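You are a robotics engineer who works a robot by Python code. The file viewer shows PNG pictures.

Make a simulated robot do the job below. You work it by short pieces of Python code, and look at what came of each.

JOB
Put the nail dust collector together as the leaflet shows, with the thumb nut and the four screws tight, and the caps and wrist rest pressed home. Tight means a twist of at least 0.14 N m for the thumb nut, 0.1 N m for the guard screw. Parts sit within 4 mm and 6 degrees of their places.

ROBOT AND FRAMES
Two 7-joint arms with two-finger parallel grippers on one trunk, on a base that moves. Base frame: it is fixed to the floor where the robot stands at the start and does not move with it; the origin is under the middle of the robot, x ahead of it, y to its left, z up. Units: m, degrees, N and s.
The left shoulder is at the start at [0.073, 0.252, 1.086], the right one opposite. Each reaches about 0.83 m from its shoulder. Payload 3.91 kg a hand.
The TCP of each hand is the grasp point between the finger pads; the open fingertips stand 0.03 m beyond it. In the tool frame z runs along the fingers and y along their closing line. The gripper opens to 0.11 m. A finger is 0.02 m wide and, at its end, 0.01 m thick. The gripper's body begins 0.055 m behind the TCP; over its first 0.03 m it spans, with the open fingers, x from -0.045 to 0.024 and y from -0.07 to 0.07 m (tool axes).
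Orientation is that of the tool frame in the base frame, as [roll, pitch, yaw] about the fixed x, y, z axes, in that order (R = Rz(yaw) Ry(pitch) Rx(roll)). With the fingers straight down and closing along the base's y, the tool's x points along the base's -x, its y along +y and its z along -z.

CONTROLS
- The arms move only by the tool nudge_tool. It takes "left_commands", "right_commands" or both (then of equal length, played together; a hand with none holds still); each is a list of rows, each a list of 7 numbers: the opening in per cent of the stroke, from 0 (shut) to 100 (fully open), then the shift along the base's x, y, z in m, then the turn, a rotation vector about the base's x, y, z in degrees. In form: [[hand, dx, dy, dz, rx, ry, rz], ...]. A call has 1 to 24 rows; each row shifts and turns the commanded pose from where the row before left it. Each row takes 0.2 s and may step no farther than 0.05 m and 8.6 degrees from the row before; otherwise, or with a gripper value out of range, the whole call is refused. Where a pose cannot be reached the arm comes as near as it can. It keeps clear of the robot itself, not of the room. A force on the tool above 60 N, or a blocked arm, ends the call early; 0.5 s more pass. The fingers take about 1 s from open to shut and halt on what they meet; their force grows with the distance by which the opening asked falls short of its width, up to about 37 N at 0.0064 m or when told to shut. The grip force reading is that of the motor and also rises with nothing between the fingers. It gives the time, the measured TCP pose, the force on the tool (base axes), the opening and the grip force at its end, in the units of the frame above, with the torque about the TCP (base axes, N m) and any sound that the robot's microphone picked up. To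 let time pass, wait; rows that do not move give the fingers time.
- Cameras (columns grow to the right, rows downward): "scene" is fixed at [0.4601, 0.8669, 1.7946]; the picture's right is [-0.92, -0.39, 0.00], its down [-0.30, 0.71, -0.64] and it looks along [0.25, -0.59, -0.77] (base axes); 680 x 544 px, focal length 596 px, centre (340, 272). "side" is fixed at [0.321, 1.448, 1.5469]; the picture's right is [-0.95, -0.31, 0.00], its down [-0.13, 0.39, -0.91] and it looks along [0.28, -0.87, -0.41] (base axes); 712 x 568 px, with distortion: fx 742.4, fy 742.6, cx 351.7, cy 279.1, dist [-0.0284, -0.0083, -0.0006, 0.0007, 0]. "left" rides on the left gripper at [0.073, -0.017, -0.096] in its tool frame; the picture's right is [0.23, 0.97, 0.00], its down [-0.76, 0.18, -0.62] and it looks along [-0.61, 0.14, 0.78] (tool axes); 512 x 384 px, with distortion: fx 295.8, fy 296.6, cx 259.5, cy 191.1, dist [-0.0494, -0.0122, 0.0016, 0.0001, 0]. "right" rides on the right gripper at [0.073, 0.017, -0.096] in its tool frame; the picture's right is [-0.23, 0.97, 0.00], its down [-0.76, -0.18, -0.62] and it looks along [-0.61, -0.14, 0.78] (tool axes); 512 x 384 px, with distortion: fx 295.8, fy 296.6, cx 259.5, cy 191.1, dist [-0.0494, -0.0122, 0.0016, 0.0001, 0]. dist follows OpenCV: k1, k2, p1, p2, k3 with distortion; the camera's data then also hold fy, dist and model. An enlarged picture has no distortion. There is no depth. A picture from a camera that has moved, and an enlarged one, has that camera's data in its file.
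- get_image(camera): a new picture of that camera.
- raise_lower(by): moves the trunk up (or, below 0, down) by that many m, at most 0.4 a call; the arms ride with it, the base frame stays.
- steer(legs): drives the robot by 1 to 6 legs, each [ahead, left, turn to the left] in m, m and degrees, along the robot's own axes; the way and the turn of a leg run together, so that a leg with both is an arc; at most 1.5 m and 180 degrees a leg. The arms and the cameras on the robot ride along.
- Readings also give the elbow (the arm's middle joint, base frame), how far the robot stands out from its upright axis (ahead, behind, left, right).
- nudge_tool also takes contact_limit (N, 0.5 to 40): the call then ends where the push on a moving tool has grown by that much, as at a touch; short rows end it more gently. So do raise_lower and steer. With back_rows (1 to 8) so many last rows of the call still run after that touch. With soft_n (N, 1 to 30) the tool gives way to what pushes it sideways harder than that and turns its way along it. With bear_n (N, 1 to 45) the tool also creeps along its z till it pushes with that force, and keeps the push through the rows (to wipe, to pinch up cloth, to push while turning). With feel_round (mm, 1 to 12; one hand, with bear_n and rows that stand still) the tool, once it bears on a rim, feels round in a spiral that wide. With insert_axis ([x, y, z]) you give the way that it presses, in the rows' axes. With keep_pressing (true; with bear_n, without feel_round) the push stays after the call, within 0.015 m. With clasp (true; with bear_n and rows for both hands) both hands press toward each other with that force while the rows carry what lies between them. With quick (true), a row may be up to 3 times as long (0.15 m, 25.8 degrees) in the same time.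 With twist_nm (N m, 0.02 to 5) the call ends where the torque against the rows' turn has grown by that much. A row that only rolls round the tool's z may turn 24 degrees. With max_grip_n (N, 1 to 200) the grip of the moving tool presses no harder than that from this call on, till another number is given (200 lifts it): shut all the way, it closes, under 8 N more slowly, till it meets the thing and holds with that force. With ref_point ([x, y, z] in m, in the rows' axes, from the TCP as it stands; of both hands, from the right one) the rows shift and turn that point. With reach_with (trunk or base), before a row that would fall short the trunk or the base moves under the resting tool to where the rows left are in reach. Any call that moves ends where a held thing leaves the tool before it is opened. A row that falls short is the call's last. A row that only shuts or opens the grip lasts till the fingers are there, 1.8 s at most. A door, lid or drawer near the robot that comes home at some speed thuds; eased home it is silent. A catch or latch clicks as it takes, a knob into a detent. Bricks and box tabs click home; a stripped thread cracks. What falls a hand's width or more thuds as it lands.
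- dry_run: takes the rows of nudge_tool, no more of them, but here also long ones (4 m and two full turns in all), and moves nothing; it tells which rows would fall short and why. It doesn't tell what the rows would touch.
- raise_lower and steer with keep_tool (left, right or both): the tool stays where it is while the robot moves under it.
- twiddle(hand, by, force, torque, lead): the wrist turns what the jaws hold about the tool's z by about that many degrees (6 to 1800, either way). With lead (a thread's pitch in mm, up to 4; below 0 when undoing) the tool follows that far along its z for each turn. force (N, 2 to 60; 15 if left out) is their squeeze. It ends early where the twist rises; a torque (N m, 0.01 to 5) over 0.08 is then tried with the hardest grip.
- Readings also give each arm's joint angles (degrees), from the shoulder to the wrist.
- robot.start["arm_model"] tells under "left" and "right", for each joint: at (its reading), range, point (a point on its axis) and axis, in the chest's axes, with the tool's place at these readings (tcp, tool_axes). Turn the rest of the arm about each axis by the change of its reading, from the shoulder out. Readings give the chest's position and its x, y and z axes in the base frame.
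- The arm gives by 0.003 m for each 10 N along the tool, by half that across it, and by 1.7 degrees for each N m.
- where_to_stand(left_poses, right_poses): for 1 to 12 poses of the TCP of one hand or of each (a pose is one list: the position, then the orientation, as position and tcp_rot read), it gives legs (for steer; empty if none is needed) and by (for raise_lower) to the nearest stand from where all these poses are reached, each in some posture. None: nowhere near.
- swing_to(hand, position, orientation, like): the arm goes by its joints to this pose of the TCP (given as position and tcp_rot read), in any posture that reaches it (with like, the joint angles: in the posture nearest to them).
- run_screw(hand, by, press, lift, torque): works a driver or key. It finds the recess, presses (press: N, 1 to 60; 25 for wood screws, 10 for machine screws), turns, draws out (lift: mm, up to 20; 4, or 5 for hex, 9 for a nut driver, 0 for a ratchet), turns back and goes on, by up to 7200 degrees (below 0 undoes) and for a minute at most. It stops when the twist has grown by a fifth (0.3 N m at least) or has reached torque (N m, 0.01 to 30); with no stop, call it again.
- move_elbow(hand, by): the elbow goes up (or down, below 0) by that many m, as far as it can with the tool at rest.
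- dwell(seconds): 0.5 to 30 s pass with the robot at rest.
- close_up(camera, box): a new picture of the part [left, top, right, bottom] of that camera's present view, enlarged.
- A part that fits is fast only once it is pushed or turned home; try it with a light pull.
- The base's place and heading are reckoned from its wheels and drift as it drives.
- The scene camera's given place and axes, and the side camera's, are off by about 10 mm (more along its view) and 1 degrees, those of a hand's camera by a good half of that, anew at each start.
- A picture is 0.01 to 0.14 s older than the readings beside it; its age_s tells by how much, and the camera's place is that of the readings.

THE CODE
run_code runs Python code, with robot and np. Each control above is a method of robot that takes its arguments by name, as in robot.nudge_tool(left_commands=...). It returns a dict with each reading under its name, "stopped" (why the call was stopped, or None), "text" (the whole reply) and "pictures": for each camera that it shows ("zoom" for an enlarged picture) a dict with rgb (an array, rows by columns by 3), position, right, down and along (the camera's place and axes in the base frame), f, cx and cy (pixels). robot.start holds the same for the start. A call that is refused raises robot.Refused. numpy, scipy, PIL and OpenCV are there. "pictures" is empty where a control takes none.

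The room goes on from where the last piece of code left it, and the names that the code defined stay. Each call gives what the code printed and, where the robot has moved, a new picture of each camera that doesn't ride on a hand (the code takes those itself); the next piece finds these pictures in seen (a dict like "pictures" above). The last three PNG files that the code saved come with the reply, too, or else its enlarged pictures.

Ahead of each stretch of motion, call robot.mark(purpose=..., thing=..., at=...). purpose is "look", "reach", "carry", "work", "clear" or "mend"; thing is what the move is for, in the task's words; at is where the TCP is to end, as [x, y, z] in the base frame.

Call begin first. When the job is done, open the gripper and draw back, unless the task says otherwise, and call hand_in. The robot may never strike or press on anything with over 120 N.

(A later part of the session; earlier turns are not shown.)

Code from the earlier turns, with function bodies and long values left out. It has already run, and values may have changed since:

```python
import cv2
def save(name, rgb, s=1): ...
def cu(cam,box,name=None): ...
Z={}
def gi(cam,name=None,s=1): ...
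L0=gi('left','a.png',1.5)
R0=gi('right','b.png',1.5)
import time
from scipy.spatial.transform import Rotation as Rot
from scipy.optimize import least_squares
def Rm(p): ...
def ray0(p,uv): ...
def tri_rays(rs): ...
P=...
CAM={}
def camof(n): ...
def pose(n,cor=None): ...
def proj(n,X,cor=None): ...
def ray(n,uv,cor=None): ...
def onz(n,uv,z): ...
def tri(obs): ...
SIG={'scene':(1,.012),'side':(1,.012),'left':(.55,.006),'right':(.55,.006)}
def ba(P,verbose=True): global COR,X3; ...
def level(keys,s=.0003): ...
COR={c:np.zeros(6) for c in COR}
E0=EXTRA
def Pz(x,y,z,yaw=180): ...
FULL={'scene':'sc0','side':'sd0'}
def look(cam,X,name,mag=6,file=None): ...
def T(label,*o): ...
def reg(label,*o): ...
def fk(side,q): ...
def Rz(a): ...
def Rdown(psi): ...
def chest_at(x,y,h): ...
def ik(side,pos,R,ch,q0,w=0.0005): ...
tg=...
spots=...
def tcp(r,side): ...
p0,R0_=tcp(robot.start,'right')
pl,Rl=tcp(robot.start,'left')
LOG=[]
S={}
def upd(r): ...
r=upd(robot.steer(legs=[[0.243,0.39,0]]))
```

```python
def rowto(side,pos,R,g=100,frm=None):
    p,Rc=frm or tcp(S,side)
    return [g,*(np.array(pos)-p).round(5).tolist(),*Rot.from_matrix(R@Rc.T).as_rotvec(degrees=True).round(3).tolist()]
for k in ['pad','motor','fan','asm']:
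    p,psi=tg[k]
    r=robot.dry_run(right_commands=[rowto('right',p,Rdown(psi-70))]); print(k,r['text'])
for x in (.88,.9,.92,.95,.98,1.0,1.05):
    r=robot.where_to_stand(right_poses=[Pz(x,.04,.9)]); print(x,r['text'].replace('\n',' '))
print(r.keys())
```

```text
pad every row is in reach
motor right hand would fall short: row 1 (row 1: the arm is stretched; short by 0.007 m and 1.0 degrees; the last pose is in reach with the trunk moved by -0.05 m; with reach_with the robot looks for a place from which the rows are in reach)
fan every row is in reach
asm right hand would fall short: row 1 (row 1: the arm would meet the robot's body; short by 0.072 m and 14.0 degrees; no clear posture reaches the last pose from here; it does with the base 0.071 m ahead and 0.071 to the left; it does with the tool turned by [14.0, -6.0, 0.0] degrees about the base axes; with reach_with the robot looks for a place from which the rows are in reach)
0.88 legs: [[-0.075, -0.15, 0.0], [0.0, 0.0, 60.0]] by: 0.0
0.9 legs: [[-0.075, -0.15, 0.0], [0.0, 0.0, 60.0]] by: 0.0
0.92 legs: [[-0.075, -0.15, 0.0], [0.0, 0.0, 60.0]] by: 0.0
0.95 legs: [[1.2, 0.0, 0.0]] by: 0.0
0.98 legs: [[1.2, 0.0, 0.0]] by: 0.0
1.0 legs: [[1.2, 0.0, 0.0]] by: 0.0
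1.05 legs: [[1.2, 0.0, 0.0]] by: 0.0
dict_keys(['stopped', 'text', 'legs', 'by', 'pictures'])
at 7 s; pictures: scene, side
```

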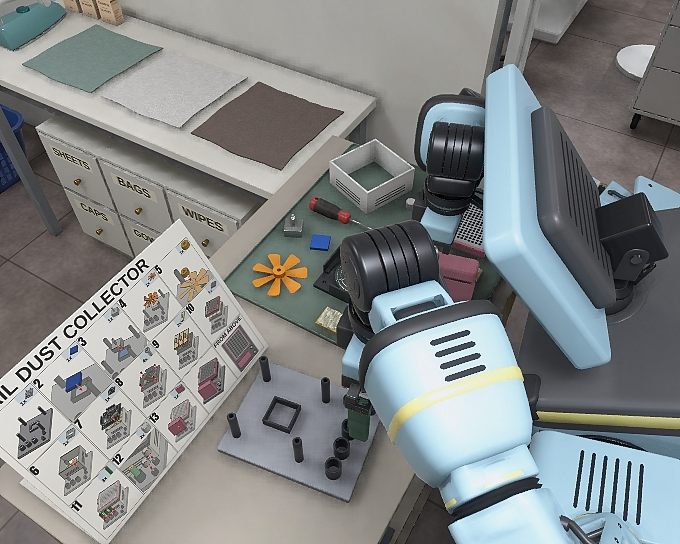

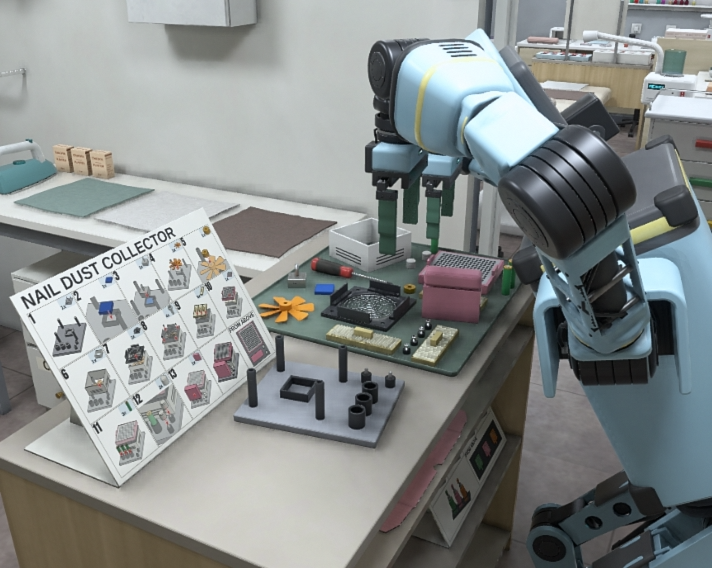

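```python
def emul(st,side,seq,other=None):
    x,y,h=S['robot x, y, heading']
    Rr=Rz(h-st[2]); 
    frm=tcp(S,side); rows=[]
    for p,R in seq:
        if np.isscalar(R): R=Rdown(R)
        pp=Rr@(np.array(p)-[st[0],st[1],0])+[x,y,0]; RR=Rr@R
        rows.append(rowto(side,pp,RR,frm=frm)); frm=(pp,RR)
    o='left' if side=='right' else 'right'
    kw={side+'_commands':rows}
    if other is not None: kw[o+'_commands']=[other]+[[100,0,0,0,0,0,0]]*(len(rows)-1)
    try: return robot.dry_run(**kw)['text']
    except robot.Refused as e: return str(e)
lp=[100,-0.28,0.30,-0.2,0,0,70]
seq1=[([.8325,.0625,.95],-75),([.902,.049,.90],-69),([.902,.049,.98],-69),([.728,.471,1.0],0),([.728,.471,.91],0),([.876,.178,.90],-60),([.655,.009,.90],-90),([.735,-.12,.94],-120),([.728,.403,1.04],0),([.785,.529,.98],-45),([.785,.529,1.02],-45),([.67,.528,.98],45)]
for y in (.33,.38,.43):
  for h in (8,15,25):
    x=(.136+.146*y)/.989
    print((round(x,3),y,h),emul((x,y,h),'right',seq1,lp)[:420])
```

```text
(0.186, 0.33, 8) right hand would fall short: row 10, 11, 12 (row 10: the arm would meet the robot's body; short by 0.056 m and 17.0 degrees; another posture of the arm reaches the last pose; with reach_with the robot looks for a place from which the rows are in reach)
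(0.186, 0.33, 15) right hand would fall short: row 11, 12 (row 11: the arm would meet the robot's body; short by 0.04 m and 0.0 degrees; another posture of the arm reaches the last pose; with reach_with the robot looks for a place from which the rows are in reach)
(0.186, 0.33, 25) every row is in reach
(0.194, 0.38, 8) right hand would fall short: row 11, 12 (row 11: the arm would meet the robot's body; short by 0.039 m and 0.0 degrees; another posture of the arm reaches the last pose; with reach_with the robot looks for a place from which the rows are in reach)
(0.194, 0.38, 15) every row is in reach
(0.194, 0.38, 25) every row is in reach
(0.201, 0.43, 8) every row is in reach
(0.201, 0.43, 15) every row is in reach
(0.201, 0.43, 25) every row is in reach
at 7 s; pictures: scene, side
```

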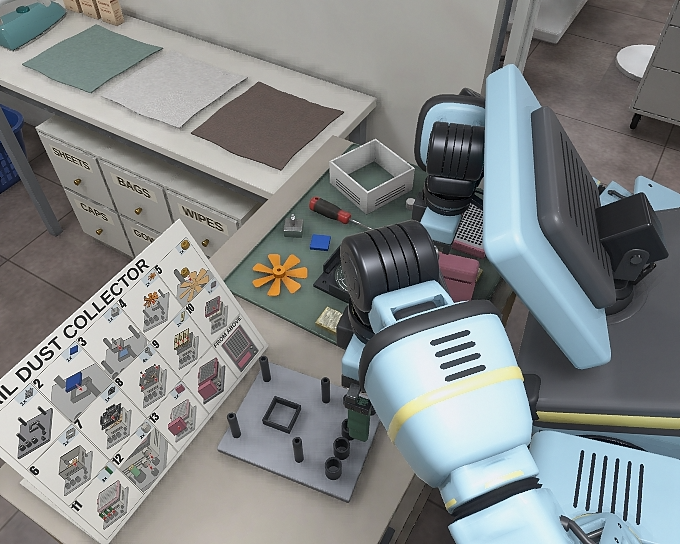

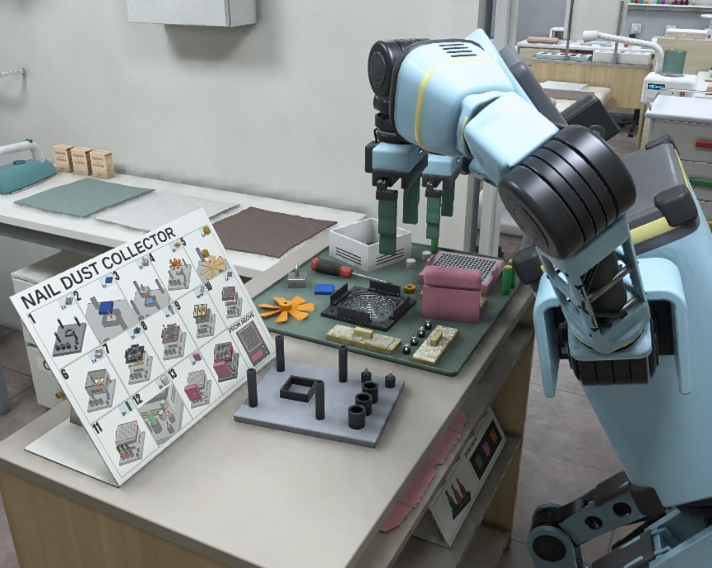

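```python
robot.mark(purpose='reach',thing='blue pad',at=[0.555,0.44,1.138])
r=upd(robot.steer(legs=[[0.018,0.108,15]])); print(r['text'])
```

```text
time_s: 9.4
left_position: [0.4721, 0.7229, 1.2267]
left_tcp_rot: [-179.9, 0.0, -165.3]
left_wrist_force: [0.8, 0.3, -0.1]
left_torque: [0.0, 0.01, 0.03]
left_width: 0.1099
left_grasp_force: 0.0
left_joint angles: [18.1, 138.9, 51.6, 105.2, -35.3, 99.3, -131.2]
left_elbow: [0.212, 0.8741, 1.3424]
right_position: [0.5472, 0.4388, 1.1377]
right_tcp_rot: [180.0, 0.0, -165.4]
right_wrist_force: [0.0, 0.3, 0.1]
right_torque: [0.0, 0.0, 0.01]
right_width: 0.1101
right_grasp_force: 0.0
right_joint angles: [136.0, 17.7, -61.5, 108.1, -63.5, 115.2, -79.8]
right_elbow: [0.639, 0.1787, 1.1852]
trunk travel left (down, up): [-0.35, 0.164]
robot x, y, heading: [0.1855, 0.4001, 14.4]
stands out: [0.451, 0.306, 0.533, 0.396]
chest position: [0.2385, 0.4131, 1.0961]
chest axes: [[0.8315, 0.2177, -0.5111], [-0.2536, 0.9673, -0.0004], [0.4943, 0.1299, 0.8595]]
stops so far: 1
at 9 s; pictures: scene, side
```

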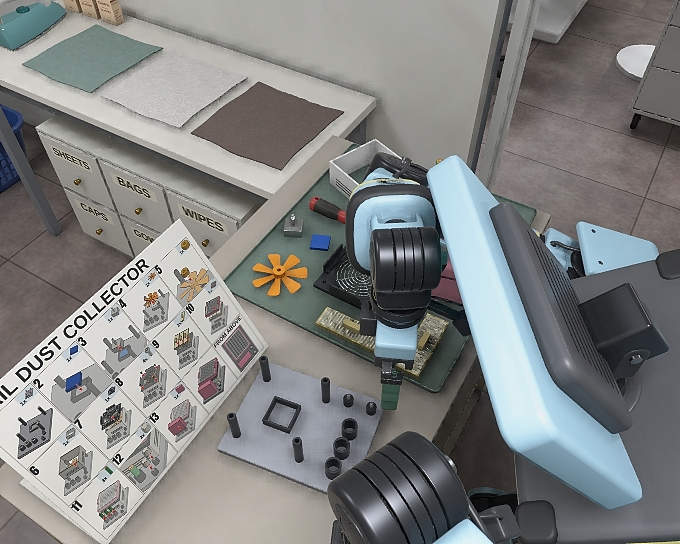

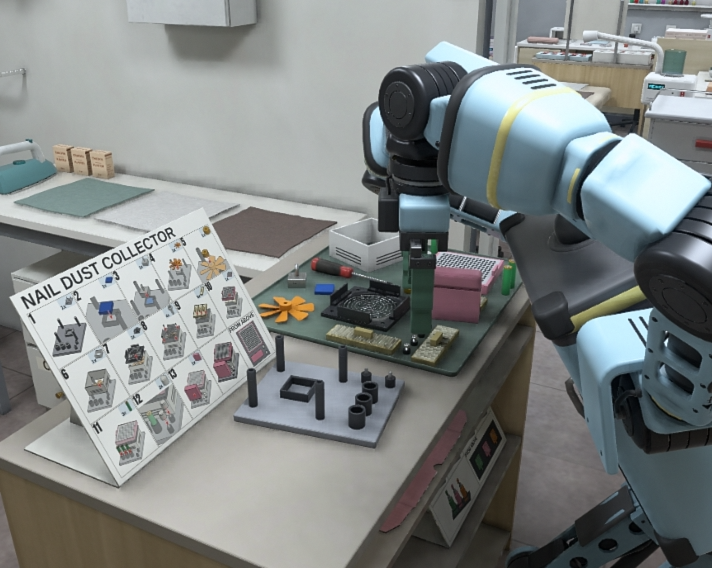

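```python
STAND={}; ODO={0:np.zeros(3),1:np.zeros(3)}; OC={0:np.zeros(3),1:np.array([.1855,.4,0])}; cur=1
def pose(n,cor=None):
    p=Z[n]; cor=cor or {**COR,**{('o',k):v for k,v in ODO.items()}}; c=cor[camof(n)]
    R=Rm(p) if '_R' not in p else p['_R']; p['_R']=R
    R2,t=R@Rot.from_rotvec(c[:3]).as_matrix(), np.array(p['position'],float)+R@c[3:]
    k=STAND.get(n,0)
    if k and camof(n) in('left','right'):
        o=cor[('o',k)]; cz,sz=np.cos(o[2]),np.sin(o[2]); Q=np.array([[cz,-sz,0],[sz,cz,0],[0,0,1]])
        R2=Q@R2; t=Q@(t-OC[k])+OC[k]+[o[0],o[1],0]
    return R2,t
def o2w(p,R=None,k=None,o=None):
    k=cur if k is None else k; o=ODO[k] if o is None else o; Q=Rz(np.degrees(o[2])); pw=Q@(np.array(p)-OC[k])+OC[k]+[o[0],o[1],0]
    return pw if R is None else (pw,Q@R)
def w2o(p,R=None):
    o=ODO[cur]; Q=Rz(np.degrees(o[2])); po=Q.T@(np.array(p)-OC[cur]-[o[0],o[1],0])+OC[cur]
    return po if R is None else (po,Q.T@R)
TCPAT={}
def keep(name,cam,p):
    Z[name]=p; CAM[name]=cam; STAND[name]=cur; TCPAT[name]={s:(*tcp(S,s),S[s+'_width']) for s in('left','right')}; return p
def snap(cam,name,file=None,s=1.5): return keep(name,cam,gi(cam,file,s))
def look(cam,X,name,mag=6,file=None):
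    if cam in FULL: ref=FULL[cam]
    else: snap(cam,'_t'); ref='_t'
    H,W=Z[ref]['rgb'].shape[:2]
    u,v=proj(ref,X); w,h=W/mag,H/mag
    u=np.clip(u,w/2,W-w/2); v=np.clip(v,h/2,H-h/2)
    keep(name,cam,cu(cam,[round(u-w/2),round(v-h/2),round(u+w/2),round(v+h/2)],file))
snap('left','L1','a.png');snap('right','R1','b.png')
for s_,n in(('left','L1'),('right','R1')):
    p,R=tcp(S,s_); print(R.T@(np.array(Z[n]['position'])-p))
p,R=tcp(S,'right'); look('scene',p+R@[0,.03,.03],'s1',file='c.png')
```

```text
[ 0.0732 -0.0175 -0.0953]
[ 0.0731  0.0149 -0.0959]
at 9 s; pictures: a.png, b.png, c.png
```

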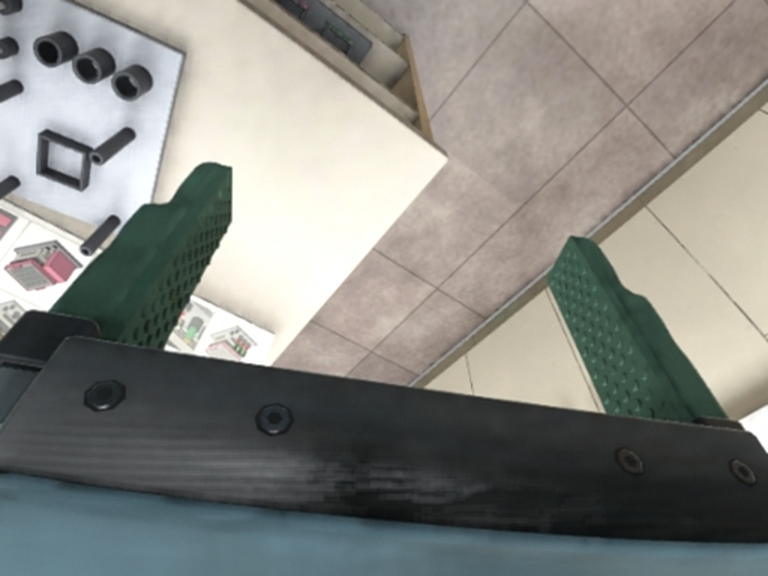

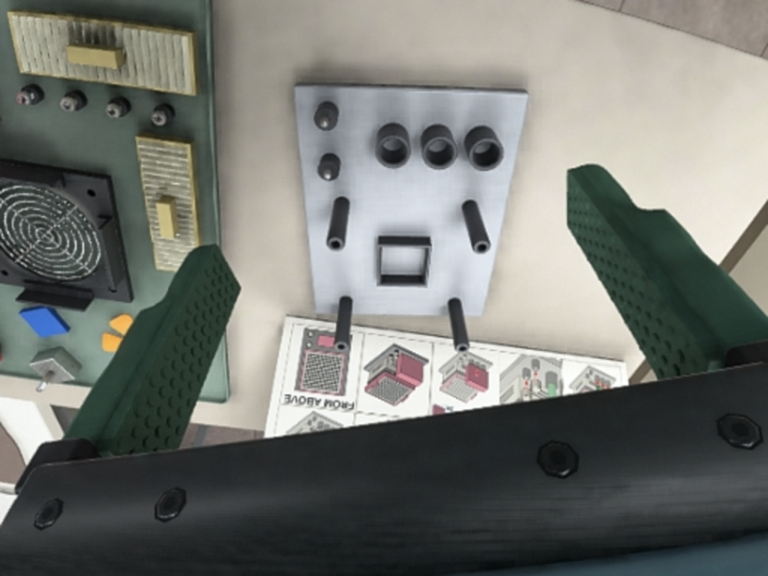

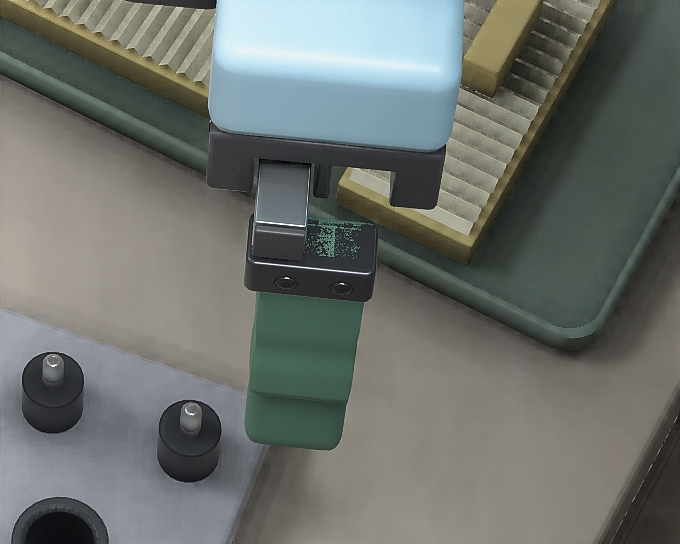

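```python
keep('R1_a','right',cu('right',[200,55,340,160],'a.png'));keep('R1_b','right',cu('right',[200,135,340,240],'b.png'));keep('R1_c','right',cu('right',[0,40,140,145],'c.png'))
```

```text
at 9 s; pictures: a.png, b.png, c.png
```

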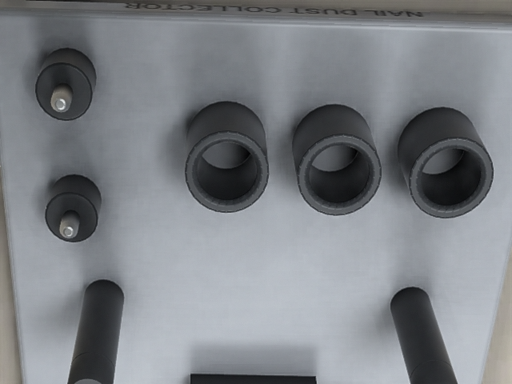

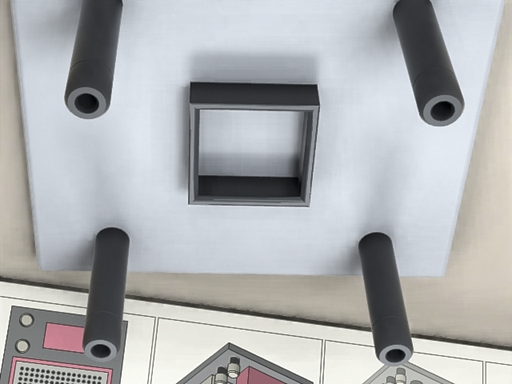

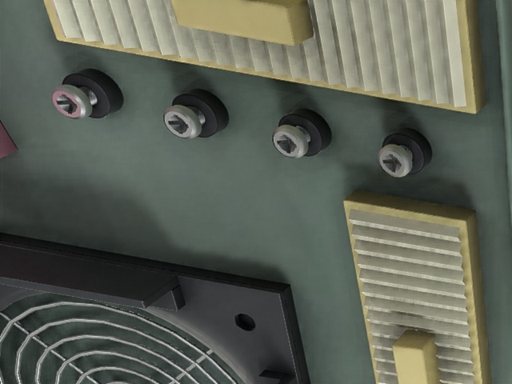

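```python
keep('R1_d','right',cu('right',[0,165,130,265],'a.png'));keep('L1_a','left',cu('left',[0,0,130,100],'b.png'));keep('L1_b','left',cu('left',[0,80,130,180],'c.png'))
```

```text
at 9 s; pictures: a.png, b.png, c.png
```

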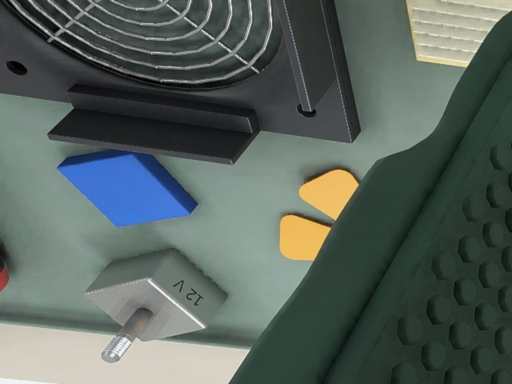

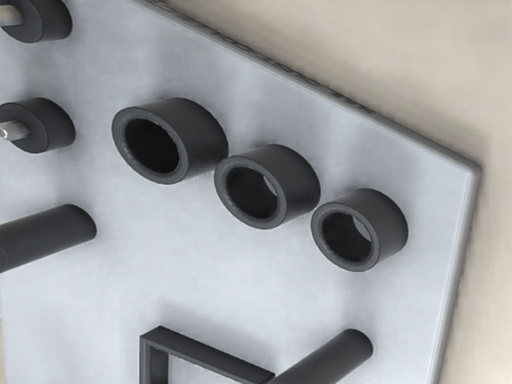

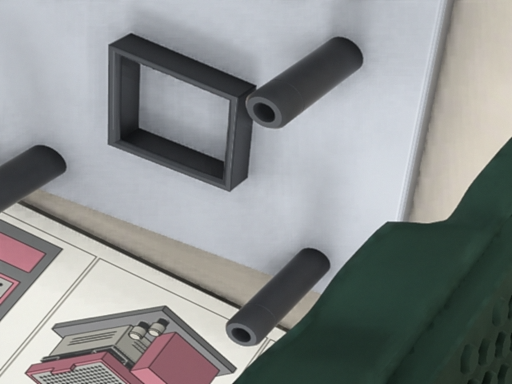

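```python
def add(n,**kw):
    for k,uv in kw.items(): P.setdefault(k,[]); P[k]=[o for o in P[k] if o[0]!=n]+[(n,*uv)]
add('R1_a',pin2=(59,104),pin1=(67,232),tube1=(227,172),tube2=(339,175),tube3=(451,178))
add('R1_b',postB=(86.5,103),postD=(442,110),postA=(100,351),postC=(395,355),pk_a=(188,204),pk_d=(310,206),pk_c=(320,105),pk_b=(190,103))
add('a3',pk_b=(457,224))
add('R1_c',screw4=(66,103),screw3=(178,123),screw2=(287,143),screw1=(393,163),gh1=(245,322),g_c=(290,285))
add('R1_d',gh3=(16,68),pad_b=(58,168),pad_a=(118,227),pad_d=(191,214),motortip=(110,356),g_d=(352,142))
add('a1',motortip=(258,191));add('a2',motortip=(273,204))
add('L1_a',tube1=(148,145),tube2=(250,192),tube3=(344,237))
add('L1_b',postD=(263,112),postC=(241,335),pk_b=(109,47),pk_a=(108,143),pk_d=(230,191),pk_c=(239,98))
for k in('pad1','pad2','cornB','cornC','cornD'): P.pop(k,None)
SHOT={}
def shot(n):
    if camof(n) not in('left','right'): return None
    return (camof(n),)+tuple(np.round(Z[n]['position'],4).tolist())+tuple(np.round(Z[n]['right'],3).tolist())
def pose(n,cor=None):
    p=Z[n]; cor=cor or ALL; c=cor[camof(n)]
    if '_R' not in p: p['_R']=Rm(p); p['_s']=shot(n)
    R=p['_R']; R2,t=R@cv2.Rodrigues(c[:3].copy())[0], np.array(p['position'],float)+R@c[3:]
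    if p['_s'] in cor:
        e=cor[p['_s']]; R2=cv2.Rodrigues(e[:3].copy())[0]@R2; t=t+e[3:]
    k=STAND.get(n,0)
    if k and p['_s']:
        o=cor[('o',k)]; cz,sz=np.cos(o[2]),np.sin(o[2]); Q=np.array([[cz,-sz,0],[sz,cz,0],[0,0,1]])
        R2=Q@R2; t=Q@(t-OC[k])+OC[k]+[o[0],o[1],0]
    return R2,t
ALL={**COR,('o',1):np.zeros(3),'fing':np.zeros(3)}
HE0={'right':(np.array([.0727,.0165,-.096]),R0_.T@Rm(R0)),'left':(np.array([.0733,-.0172,-.096]),Rl.T@Rm(L0))}
print(HE0, tcp(S,'right')[1].T@Rm(Z['R1']), tcp(S,'left')[1].T@Rm(Z['L1']))
HE0['right']=(HE0['right'][0],(Rot.from_matrix([HE0['right'][1],tcp(S,'right')[1].T@Rm(Z['R1'])])).mean().as_matrix())
HE0['left']=(HE0['left'][0],(Rot.from_matrix([HE0['left'][1],tcp(S,'left')[1].T@Rm(Z['L1'])])).mean().as_matrix())
def HE(side,cor=None):
    c=(cor or ALL)[side]; t,R=HE0[side]; return R@cv2.Rodrigues(c[:3].copy())[0], t+R@c[3:]
def projT(n,Xt,cor=None):
    p=Z[n]; R,t=HE(camof(n),cor); Y=(np.asarray(Xt,float)-t)@R
    return np.stack([Y[...,0]/Y[...,2]*p['f']+p['cx'],Y[...,1]/Y[...,2]*p['f']+p['cy']],-1)
def toolof(n,cor=None):
    R,t=pose(n,cor); Rh,th=HE(camof(n),cor); Rt=R@Rh.T; return t-Rt@th,Rt
keep('Fl0','left',cu('left',[105,95,191,159],'a.png')); keep('Fl1','left',cu('left',[335,143,421,207],'b.png'))
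```

```text
{'right': (array([ 0.0727,  0.0165, -0.096 ]), array([[-0.2262, -0.7629, -0.6056],
       [ 0.9741, -0.1762, -0.1419],
       [ 0.0016, -0.622 ,  0.783 ]])), 'left': (array([ 0.0733, -0.0172, -0.096 ]), array([[ 0.226 , -0.7625, -0.6062],
       [ 0.9741,  0.1777,  0.1397],
       [ 0.0013, -0.6221,  0.783 ]]))} [[-0.2259 -0.7619 -0.607 ]
 [ 0.9741 -0.178  -0.1391]
 [-0.0021 -0.6227  0.7824]] [[ 0.2271 -0.7623 -0.6061]
 [ 0.9739  0.1761  0.1434]
 [-0.0026 -0.6228  0.7823]]
at 9 s; pictures: a.png, b.png
```

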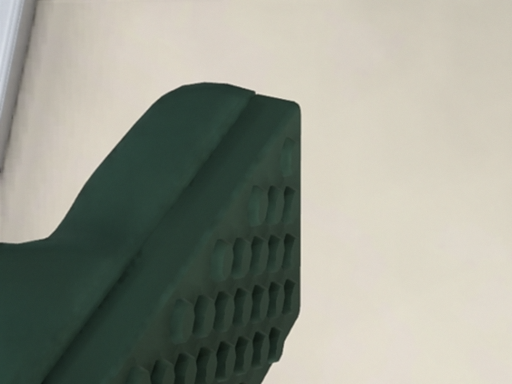

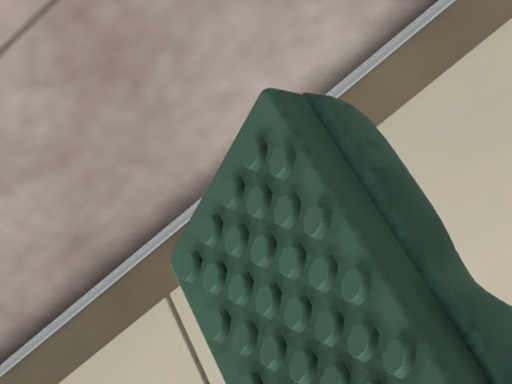

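```python
def orth(M):
    u,s,vt=np.linalg.svd(M); return u@vt
HE0['right']=(np.array([.0729,.0166,-.0959]),orth(np.array([[-.226,.974,0],[-.7624,-.177,-.6224],[-.606,-.141,.7827]]).T))
HE0['left']=(np.array([.0729,-.0166,-.0959]),orth(np.array([[.226,.974,0],[-.7624,.177,-.6224],[-.606,.141,.7827]]).T))
FING=[('Fr0',1,-1,(267,108)),('Fr0',-1,-1,(365,275)),('Fr1',1,1,(134,115)),('Fr1',-1,1,(130,324)),
      ('Fl0',1,-1,(301,103)),('Fl0',-1,-1,(299,315)),('Fl1',1,1,(265,87)),('Fl1',-1,1,(169,259))]
def fingres(cor,X):
    a,hw,zt=cor['fing']+[.0095,.055,.0295]; r=[]
    for n,sx,sy,uv in FING: r+=list((projT(n,[sx*a,sy*hw,zt],cor)-uv)/3.)
    return r+list(cor['fing']/[.001,.0003,.0006])
def dist(a,b,d,s=.0002): return lambda cor,X:[(np.linalg.norm(X[a]-X[b])-d)/s]
def same(pairs,s=.0002): return lambda cor,X:(lambda d:list((d-d.mean())/s))(np.array([np.linalg.norm(X[a]-X[b]) for a,b in pairs]))
EXTRA=E0+[fingres,level(['pk_a','pk_b','pk_c','pk_d']),level(['g_a','g_b','g_c','g_d']),level(['pad_a','pad_b','pad_d']),level(['h_a','h_b','h_c']),
 same([('postA','postB'),('postB','postD'),('postD','postC'),('postC','postA'),('gh1','gh2'),('gh2','gh3'),('gh3','gh4'),('gh4','gh1')]),same([('postA','postD'),('postB','postC'),('gh1','gh3'),('gh2','gh4')])]
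def ba(verbose=True,thr=1.6):
    global ALL,X3,COR,ODO,COV
    names=[k for k in P if len({tuple(np.round(Z[o[0]]['position'],3)) for o in P[k]})>1]
    imgs={}
    for k in names:
        for n,u,v in P[k]: imgs.setdefault(n,[]).append((names.index(k),u,v))
    for n in imgs:
        pose(n); s=Z[n]['_s']
        if s and s not in ALL: ALL[s]=np.zeros(6)
        imgs[n]=(np.array([i for i,_,_ in imgs[n]]),np.array([(u,v) for _,u,v in imgs[n]],float))
    keys=list(ALL); sz=[len(ALL[k]) for k in keys]; off=np.r_[0,np.cumsum(sz)]
    X0=np.array([X3[k] if k in X3 else tri(P[k])[0] for k in names])
    def unpack(x): return {k:x[off[i]:off[i+1]] for i,k in enumerate(keys)}, x[off[-1]:].reshape(-1,3)
    def res(x):
        cor,Xa=unpack(x); r=[((proj(n,Xa[i],cor)-uv)/.8).ravel() for n,(i,uv) in imgs.items()]
        for k in keys:
            if k in SIG: r+=[cor[k][:3]/np.radians(SIG[k][0]*.8),cor[k][3:]/(SIG[k][1]*.8)]
            elif k[0]=='o': r+=[cor[k]/[.02,.02,.03]]
            elif isinstance(k,tuple): r+=[cor[k][:3]/np.radians(.12),cor[k][3:]/.0006]
        X=dict(zip(names,Xa))
        for f in EXTRA: r.append(np.array(f(cor,X)))
        return np.concatenate(r)
    x0=np.concatenate([ALL[k] for k in keys]+[X0.ravel()])
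    s=least_squares(res,x0,x_scale=.01,loss='soft_l1',f_scale=2,max_nfev=25,ftol=1e-5)
    ALL,Xa=unpack(s.x); X3.update(dict(zip(names,Xa))); COR={c:ALL[c] for c in SIG}; ODO.update({k[1]:v for k,v in ALL.items() if k[0]=='o'})
    sd=np.sqrt(np.diag(np.linalg.pinv(s.jac.T@s.jac))); sdk,_=unpack(sd)
    for c in keys:
        if c in SIG: print(c,np.degrees(ALL[c][:3]).round(2),(ALL[c][3:]*1e3).round(1),'sd',np.degrees(sdk[c][:3]).round(2),(sdk[c][3:]*1e3).round(1))
        elif c[0]=='o': print(c,(ALL[c][:2]*1e3).round(1),np.degrees(ALL[c][2]).round(2))
        elif c=='fing': print(c,ALL[c]*1e3)
        elif verbose: print(c[:4],np.degrees(ALL[c][:3]).round(2),(ALL[c][3:]*1e3).round(1))
    for k in names:
        bad=[(n,tuple((proj(n,X3[k])-(u,v)).round(1).tolist())) for n,u,v in P[k] if np.abs(proj(n,X3[k])-(u,v)).max()>thr]
        if verbose or bad: print(k,X3[k],bad)
    print('cost',s.cost,len(s.fun),len(s.x))
t0=time.time(); ba(); print(time.time()-t0, np.round(fingres(ALL,X3),1))
```

```text
scene [0.8  0.52 1.11] [  1.   -4.6 -21.4] sd [0.09 0.12 0.11] [2.8 1.9 3.1]
side [ 0.13 -0.05  0.19] [ 1.6 -5.9  2. ] sd [0.07 0.12 0.09] [3.4 2.  4.5]
left [ 0.02 -0.08  0.42] [-4.9 -0.3 -0.1] sd [0.15 0.13 0.09] [0.4 0.6 0.9]
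right [-0.6   0.2   0.23] [-0.2 -4.   4.3] sd [0.14 0.13 0.1 ] [0.4 0.5 0.9]
('o', 1) [6.7 8. ] 0.42
fing [-0.0416  0.0028 -0.0156]
('right', 0.4727, 0.4348, 1.2336) [-0.02 -0.07 -0.01] [0.1 0.2 0.3]
('left', 0.286, 0.2216, 1.3215) [ 0.06 -0.08  0.02] [ 0.3  0.1 -0.1]
('left', 0.4057, 0.6876, 1.322) [-0.1   0.05 -0.01] [-0.1 -0.2 -0.1]
('right', 0.2894, -0.039, 1.2334) [0.03 0.03 0.05] [-0.3 -0.1 -0.1]
postA [0.7889 0.4114 0.9383] []
postB [0.6734 0.4111 0.9382] []
postC [0.7885 0.527  0.9382] []
postD [0.6729 0.5264 0.9383] []
motortip [0.9045 0.0452 0.9115] []
fanhole [0.8783 0.1754 0.8801] []
nut [0.6565 0.0062 0.8734] [('R0_a', (-0.2, 2.4))]
cap1 [ 0.6867 -0.1261  0.8787] []
bat1 [ 0.4554 -0.0457  0.9266] []
bat3 [ 0.6532 -0.2327  0.9265] []
screw1 [0.5975 0.2686 0.8788] []
screw4 [0.5804 0.1616 0.8787] []
pin2 [0.593  0.4022 0.8985] []
pin1 [0.6352 0.4021 0.8986] []
tube1 [0.6125 0.4544 0.9005] []
tube2 [0.6124 0.4904 0.9005] [('sc_base', (0.7, 2.6))]
tube3 [0.6123 0.5264 0.9006] [('sc_base', (0.2, 1.7))]
screw2 [0.5916 0.2332 0.879 ] []
screw3 [0.586  0.1972 0.8788] []
gh1 [0.6675 0.1839 0.871 ] []
gh2 [0.7813 0.1639 0.8709] []
gh3 [0.7614 0.0502 0.8709] []
gh4 [0.6476 0.0702 0.8707] []
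gc [0.7149 0.1168 0.8697] [('sd_1', (2.7, -0.1))]
bat2 [ 0.4493 -0.0826  0.9265] []
cap2 [ 0.6619 -0.1843  0.8788] [('sc_3', (0.5, -2.1))]
gr1 [ 0.6483 -0.0408  0.883 ] []
gr2 [ 0.6322 -0.1962  0.8832] [('sd_3', (1.7, 0.8))]
gr3 [ 0.4782 -0.1814  0.8832] []
gr4 [ 0.4928 -0.0264  0.8829] [('sd_3', (-0.9, -1.7))]
pad_a [0.8582 0.0459 0.8696] []
pad_b [0.8199 0.0363 0.8697] []
pad_d [0.849  0.0842 0.8693] []
pk_a [0.7557 0.4447 0.8871] []
pk_d [0.7553 0.4945 0.8875] []
pk_c [0.7056 0.4941 0.8877] []
g_a [0.7746 0.0314 0.8705] []
g_b [0.6285 0.0579 0.8704] []
g_c [0.6536 0.2043 0.8706] [('g1', (0.2, 2.2)), ('g2', (0.1, 1.7)), ('R1_c', (-7.6, 6.7))]
g_d [0.8001 0.1773 0.8701] []
h_a [ 0.8919 -0.1338  0.9285] []
h_b [ 0.7711 -0.0626  0.9285] []
h_c [ 0.7002 -0.1823  0.9286] []
pk_b [0.7064 0.4446 0.8875] [('L1_b', (-0.3, -2.1))]
cost 144.65991877029228 482 186
11.200490236282349 [ 0.1 -1.   0.2  0.5  0.   0.1 -0.3  0.3 -0.3  0.3  0.1 -0.8  0.1  0.5  0.2 -0.  -0.   0.  -0. ]
at 9 s; pictures: none, as the robot has not moved
```

```python
P['g_c']=[o for o in P['g_c'] if o[0]!='R1_c']
from scipy.spatial.transform import Slerp
CMD={'right':list(toolof('R1')),'left':list(toolof('L1'))}   # commanded pose, world frame
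GR={'right':100.,'left':100.}
def pct(w): return float(np.clip(w/.11*100,0,100))
def asR(R): return Rdown(R) if np.isscalar(R) else np.array(R)
def psi_of(R): return np.degrees(np.arctan2(-R[1,0],-R[0,0]))
def tilt_of(R): return R[:2,2]*57.3
def path(side,wps,v=.042,w=8.0,rad=.04,n=None,ease=True,g=None,gfrac=(0,.7)):
    p0,Rc=CMD[side]; pts=[np.array(p0)]; Rs=[Rc]
    for wp in wps:
        pts.append(np.array(wp[0],float)); Rs.append(Rs[-1] if len(wp)<2 or wp[1] is None else asR(wp[1]))
    m=len(pts)-1; sl=Slerp(np.arange(m+1),Rot.from_matrix(Rs)); L=[np.linalg.norm(pts[i+1]-pts[i]) for i in range(m)]
    u=np.linspace(0,m,200*m+1); X=np.stack([np.interp(u,np.arange(m+1),np.array(pts)[:,k]) for k in range(3)],1)
    for i in range(1,m):
        if min(L[i-1],L[i])<1e-4: continue
        r=min(rad,L[i-1]*.5,L[i]*.5); ua,ub=i-r/L[i-1],i+r/L[i]
        a=pts[i]+(pts[i-1]-pts[i])*r/L[i-1]; b=pts[i]+(pts[i+1]-pts[i])*r/L[i]
        k=(u>ua)&(u<ub); t=np.where(u[k]<i,.5*(u[k]-ua)/(i-ua),.5+.5*(u[k]-i)/(ub-i))[:,None]
        X[k]=(1-t)**2*a+2*t*(1-t)*pts[i]+t*t*b
    RR=sl(u); ds=np.maximum(np.linalg.norm(np.diff(X,axis=0),axis=1)/v,np.degrees((RR[1:]*RR[:-1].inv()).magnitude())/w)+1e-9
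    s=np.r_[0,np.cumsum(ds)]; tot=s[-1]
    N=max(1,int(np.ceil(tot-1e-6)))
    while True:
        prof=np.ones(N)
        if ease and N>=3:
            prof[0]=.5; prof[-1]=.35
            if N>=6: prof[-2]=.7
        if prof.sum()>=tot-1e-6 and (n is None or N>=n): break
        N+=1
    ui=np.clip(np.interp(np.cumsum(prof)/prof.sum()*tot,s,u),0,m)
    Ps=np.stack([np.interp(ui,u,X[:,k]) for k in range(3)],1); Rq=sl(ui).as_matrix()
    g0=GR[side]; g1=g0 if g is None else g
    gs=[g0+(g1-g0)*np.clip(((i+1)/N-gfrac[0])/(gfrac[1]-gfrac[0]),0,1) for i in range(N)]
    return [(Ps[i],Rq[i],gs[i]) for i in range(N)]
def rows_of(side,seq,frm=None):
    p,R=frm or CMD[side]; Q=Rz(-np.degrees(ODO[cur][2])); rows=[]
    for pp,RR,g in seq:
        rows.append([round(float(g),2),*(Q@(pp-p)).round(6).tolist(),*(Q@Rot.from_matrix(RR@R.T).as_rotvec(degrees=True)).round(4).tolist()]); p,R=pp,RR
    return rows
def meas(side): return o2w(*tcp(S,side))
def brief(r,sides=('right',)):
    for s in sides:
        p,R=meas(s); print(s,'t',r['time_s'],'p',p,'d',((p-CMD[s][0])*1e3).round(1),'psi %.1f'%psi_of(R),'tilt',tilt_of(R).round(1),'w',r[s+'_width'],'gf',r[s+'_grasp_force'],'F',r[s+'_wrist_force'],'T',r[s+'_torque'],'q',np.round(r[s+'_joint angles']).astype(int).tolist())
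    std=('time_s','left_','right_','trunk travel','robot x','stands out','chest ','stops so far')
    ex=[l for l in r['text'].split('\n') if not l.startswith(std) or 'mean' in l]
    if ex: print('  >>',' | '.join(ex))
def play(seqs,check=True,**kw):
    N=max(len(q) for q in seqs.values()); seqs={s:q+[q[-1]]*(N-len(q)) for s,q in seqs.items()}
    k=int(np.ceil(N/24)); sz=int(np.ceil(N/k))
    for i in range(0,N,sz):
        cm={s+'_commands':rows_of(s,q[i:i+sz]) for s,q in seqs.items()}
        if check:
            d=robot.dry_run(**cm)['text']
            if 'every row is in reach' not in d: raise RuntimeError(d)
        r=upd(robot.nudge_tool(**cm,**kw))
        for s,q in seqs.items():
            e=q[i:i+sz][-1]; CMD[s]=[e[0].copy(),e[1].copy()]; GR[s]=e[2]
            if r['stopped'] or 'bear_n' in kw or 'soft_n' in kw: CMD[s]=list(meas(s))
        if r['stopped']: break
    brief(r,tuple(seqs)); return r
def go(side,*wps,v=.042,w=8.0,rad=.04,n=None,g=None,gfrac=(0,.7),ease=True,**kw):
    return play({side:path(side,wps,v,w,rad,n,ease,g,gfrac)},**kw)
def grip(side,g,n=1,**kw):
    return play({side:[(CMD[side][0],CMD[side][1],g)]*n},check=False,**kw)
for s_ in CMD: print(CMD[s_][0],meas(s_)[0],psi_of(CMD[s_][1]),tilt_of(CMD[s_][1]))
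CMD['right'][1]=Rdown(psi_of(CMD['right'][1]));CMD['left'][1]=Rdown(psi_of(CMD['left'][1]))
pad=np.array([.8345,.0602,.8955])
robot.mark(purpose='reach',thing='blue pad',at=w2o(pad).tolist())
go('right',([.8345,.0602,1.0],-76.2),(pad+[0,0,.035],),g=pct(.054),rad=.06)
snap('right','R2','a.png');look('right',pad-[0,0,.026],'R2_a',mag=3,file='b.png');look('side',pad-[0,0,.01],'S2',file='c.png')
```

```text
[0.5541 0.4481 1.1381] [0.5536 0.4494 1.1377] 15.024501981228589 [0.0933 0.1097]
[0.4761 0.732  1.2259] [0.4764 0.733  1.2267] 15.161512901662078 [-0.054  -0.0563]
right t 12.7 p [0.8352 0.059  0.9303] d [ 0.7 -1.2 -0.2] psi -75.9 tilt [ 0.1 -0.1] w 0.0541 gf 0.2 F [0.1, 0.3, 0.1] T [0.0, -0.01, -0.02] q [126, 68, -91, 82, -89, 94, -75]
  >> right joints allow a turn about the tool's z of: [240.0, -90.0]
at 13 s; pictures: scene, side, a.png, b.png, c.png
```

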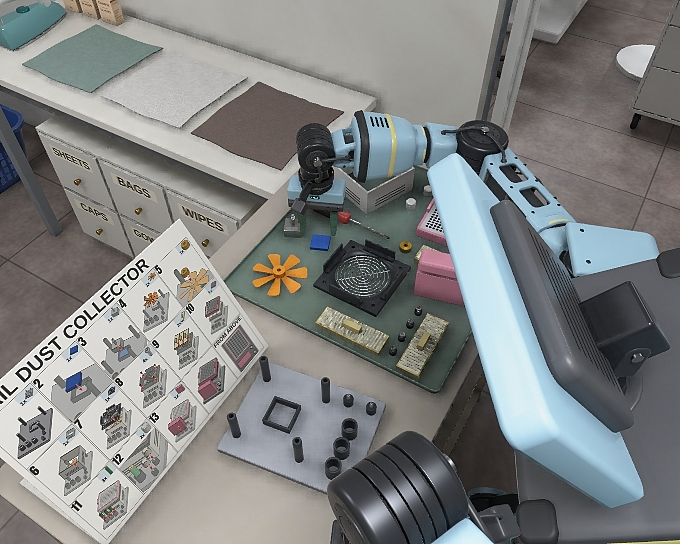

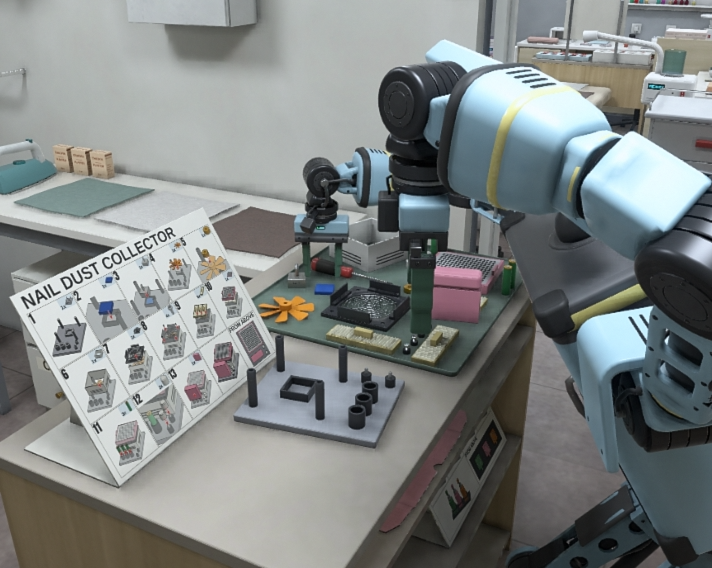

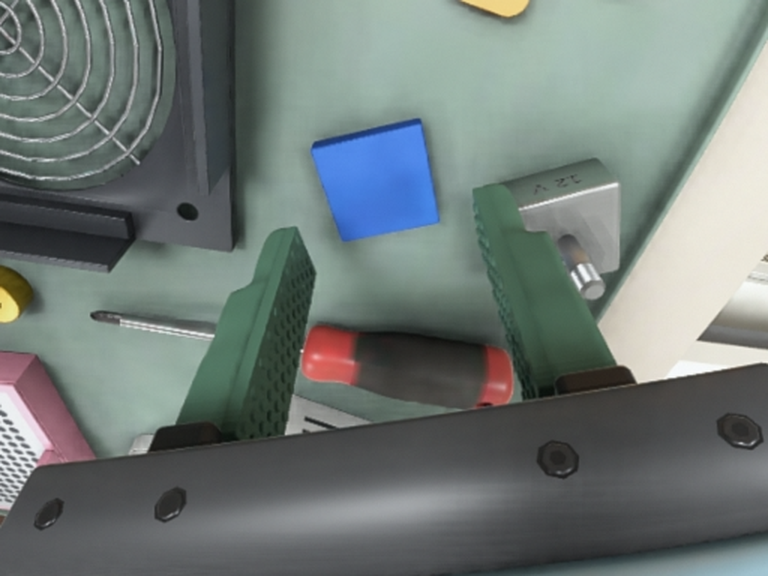

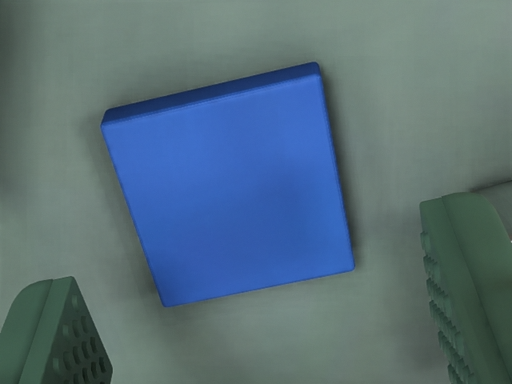

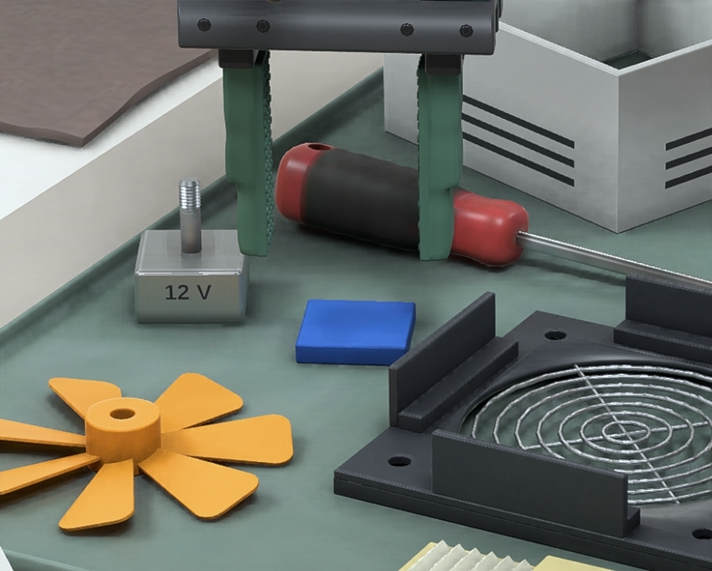

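```python
def s15(u,v): return ((u+.5)/1.5-.5,(v+.5)/1.5-.5)
add('R2',gh3=s15(187,211),g_a=s15(233,250),motortip=s15(594,291))
add('R2_a',pad_b=(163,307),pad_a=(355,270),pad_d=(321,73),pad_c=(100,125)); add('a1',pad_c=(469,395))
TOBS=[]
def tobs(cor,X):
    r=[]
    for n,hn,Xt,uv in TOBS:
        p,R=toolof(hn,cor); r+=list((proj(n,p+R@Xt,cor)-uv)/1.5)
    return r
TOBS+=[('S2','R2',np.array([.0095,.027,.0295]),(266,256)),('S2','R2',np.array([.0095,-.027,.0295]),(421,260))]
print(np.round(tobs(ALL,X3),1)*1.5)
EXTRA+=[tobs]
ba(False)
p,R=toolof('R2'); print(p,psi_of(R),tilt_of(R),CMD['right'][0], np.round(tobs(ALL,X3),1)*1.5)
for k in 'abcd': print(X3['pad_'+k],R.T@(X3['pad_'+k]-p))
```

```text
[13.05 -5.4   6.9  -5.7 ]
scene [0.83 0.58 1.14] [  2.4  -5.7 -17.9] sd [0.08 0.11 0.1 ] [2.4 1.7 1.9]
side [0.14 0.02 0.21] [ 2.4 -7.8  7.9] sd [0.06 0.11 0.09] [3.  1.7 2.5]
left [ 0.06 -0.16  0.46] [-4.7 -0.  -0.9] sd [0.14 0.12 0.09] [0.4 0.5 0.7]
right [-0.59  0.15  0.28] [-0.  -3.9  3.4] sd [0.12 0.12 0.09] [0.4 0.4 0.6]
('o', 1) [6.9 5.9] 0.5
fing [ 0.0113  0.2892 -0.1179]
nut [0.6543 0.0062 0.8762] [('R0_a', (-0.3, 2.4))]
tube2 [0.6109 0.4883 0.9031] [('sc_base', (0.7, 2.6))]
tube3 [0.6108 0.5242 0.9031] [('sc_base', (0.2, 1.8))]
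gc [0.7126 0.1163 0.8724] [('sd_1', (2.7, -0.1))]
cap2 [ 0.6594 -0.1834  0.8815] [('sc_3', (0.5, -2.1))]
gr2 [ 0.6299 -0.1952  0.886 ] [('sd_3', (1.7, 0.8))]
gr4 [ 0.4914 -0.0261  0.8856] [('sd_3', (-0.9, -1.7))]
pad_b [0.817  0.0357 0.8722] [('R1_d', (-1.7, -0.6))]
pk_b [0.7044 0.4426 0.8901] [('L1_b', (-0.2, -2.2))]
cost 120.94154835515346 506 195
[0.8352 0.0585 0.931 ] -75.84363179103391 [ 0.084  -0.1393] [0.8345 0.0602 0.9305] [ 2.85  0.   -2.85 -0.3 ]
[0.8555 0.0448 0.8719] [-0.0181  0.0162  0.0591]
[0.817  0.0357 0.8722] [-0.0175 -0.0233  0.0588]
[0.8076 0.0734 0.8713] [ 0.0214 -0.0232  0.0596]
[0.8462 0.0833 0.8717] [0.0215 0.0167 0.0592]
at 13 s; pictures: none, as the robot has not moved
```

```python
def fingres(cor,X):
    a,hw,zt=cor['fing']+[.0095,.055,.0295]; r=[]
    for n,sx,sy,uv in FING: r+=list((projT(n,[sx*a,sy*hw,zt],cor)-uv)/3.)
    return r+list(cor['fing']/[.001,.001,.0006])
def tobs(cor,X):
    r=[]
    for n,hn,Xt,uv in TOBS:
        p,R=toolof(hn,cor); r+=list((proj(n,p+R@(Xt+cor['fing']*np.sign(Xt)),cor)-uv)/1.5)
    return r
EXTRA=[f for f in EXTRA if f.__name__ not in('fingres','tobs')]+[fingres,tobs]
EXTRA[len(E0)+2]=level(['pad_a','pad_b','pad_c','pad_d'])
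ba(False,3)
p,R=toolof('R2'); print(p,psi_of(R),tilt_of(R),CMD['right'][0], np.round(tobs(ALL,X3),1)*1.5)
pc=np.mean([X3['pad_'+k] for k in 'abcd'],0); print(pc,R.T@(pc-p),[R.T@(X3['pad_'+k]-p) for k in 'abcd'])
print(np.mean([X3['pk_'+k] for k in 'abcd'],0),np.mean([X3['post'+k] for k in 'ABCD'],0))
```

```text
scene [0.8  0.57 1.12] [  3.   -6.1 -19.2] sd [0.08 0.1  0.1 ] [2.3 1.8 1.9]
side [0.12 0.   0.18] [ 3.2 -8.7  6.6] sd [0.06 0.11 0.08] [2.9 1.7 2.4]
left [ 0.07 -0.12  0.46] [-4.9  0.1 -2. ] sd [0.14 0.12 0.09] [0.4 0.5 0.8]
right [-0.57  0.18  0.27] [-0.1 -3.8  2.4] sd [0.12 0.12 0.09] [0.4 0.5 0.8]
('o', 1) [6.7 6.3] 0.47
fing [0.0844 0.785  0.0355]
cost 117.7078689024759 507 195
[0.8348 0.0584 0.9311] -75.87007855406223 [ 0.0826 -0.1483] [0.8345 0.0602 0.9305] [ 1.05  0.6  -0.45  0.45]
[0.8312 0.0595 0.8723] [ 0.0022 -0.0033  0.0588] [array([-0.0178,  0.0164,  0.0589]), array([-0.0172, -0.0233,  0.0585]), array([ 0.022 , -0.0231,  0.0588]), array([0.0219, 0.0168, 0.0589])]
[0.7281 0.4677 0.8906] [0.7283 0.4673 0.9412]
at 13 s; pictures: none, as the robot has not moved
```

```python
def rebase(side,p,psi=None):
    CMD[side][0]=np.array(p,float)
    if psi is not None: CMD[side][1]=Rz(psi-psi_of(CMD[side][1]))@CMD[side][1]
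rebase('right',p)
go('right',([.8312,.0595,.915],-76.7),([.8312,.0595,.8981],),v=.014,g=pct(.049))
grip('right',0,max_grip_n=12)
look('right',pc,'R3_a',mag=2.5,file='a.png');look('side',pc,'S3',file='b.png')
```

```text
right t 14.0 p [0.8312 0.0598 0.8967] d [ 0.   0.3 -1.4] psi -76.2 tilt [ 0.1 -0.2] w 0.049 gf 0.1 F [0.1, 0.0, 0.5] T [0.0, 0.02, -0.02] q [122, 68, -92, 83, -90, 89, -74]
  >> right joints allow a turn about the tool's z of: [240.0, -90.0]
right t 15.2 p [0.8312 0.0598 0.8966] d [ 0.   0.3 -1.5] psi -76.2 tilt [ 0.1 -0.2] w 0.0396 gf 10.5 F [-0.1, -0.6, 0.4] T [0.0, -0.01, -0.02] q [122, 68, -92, 83, -90, 89, -74]
  >> left_mean force: [-0.06, -0.15, -0.26] | right_mean force: [-0.26, -0.04, 0.21] | right joints allow a turn about the tool's z of: [240.0, -90.0]
at 15 s; pictures: scene, side, a.png, b.png
```

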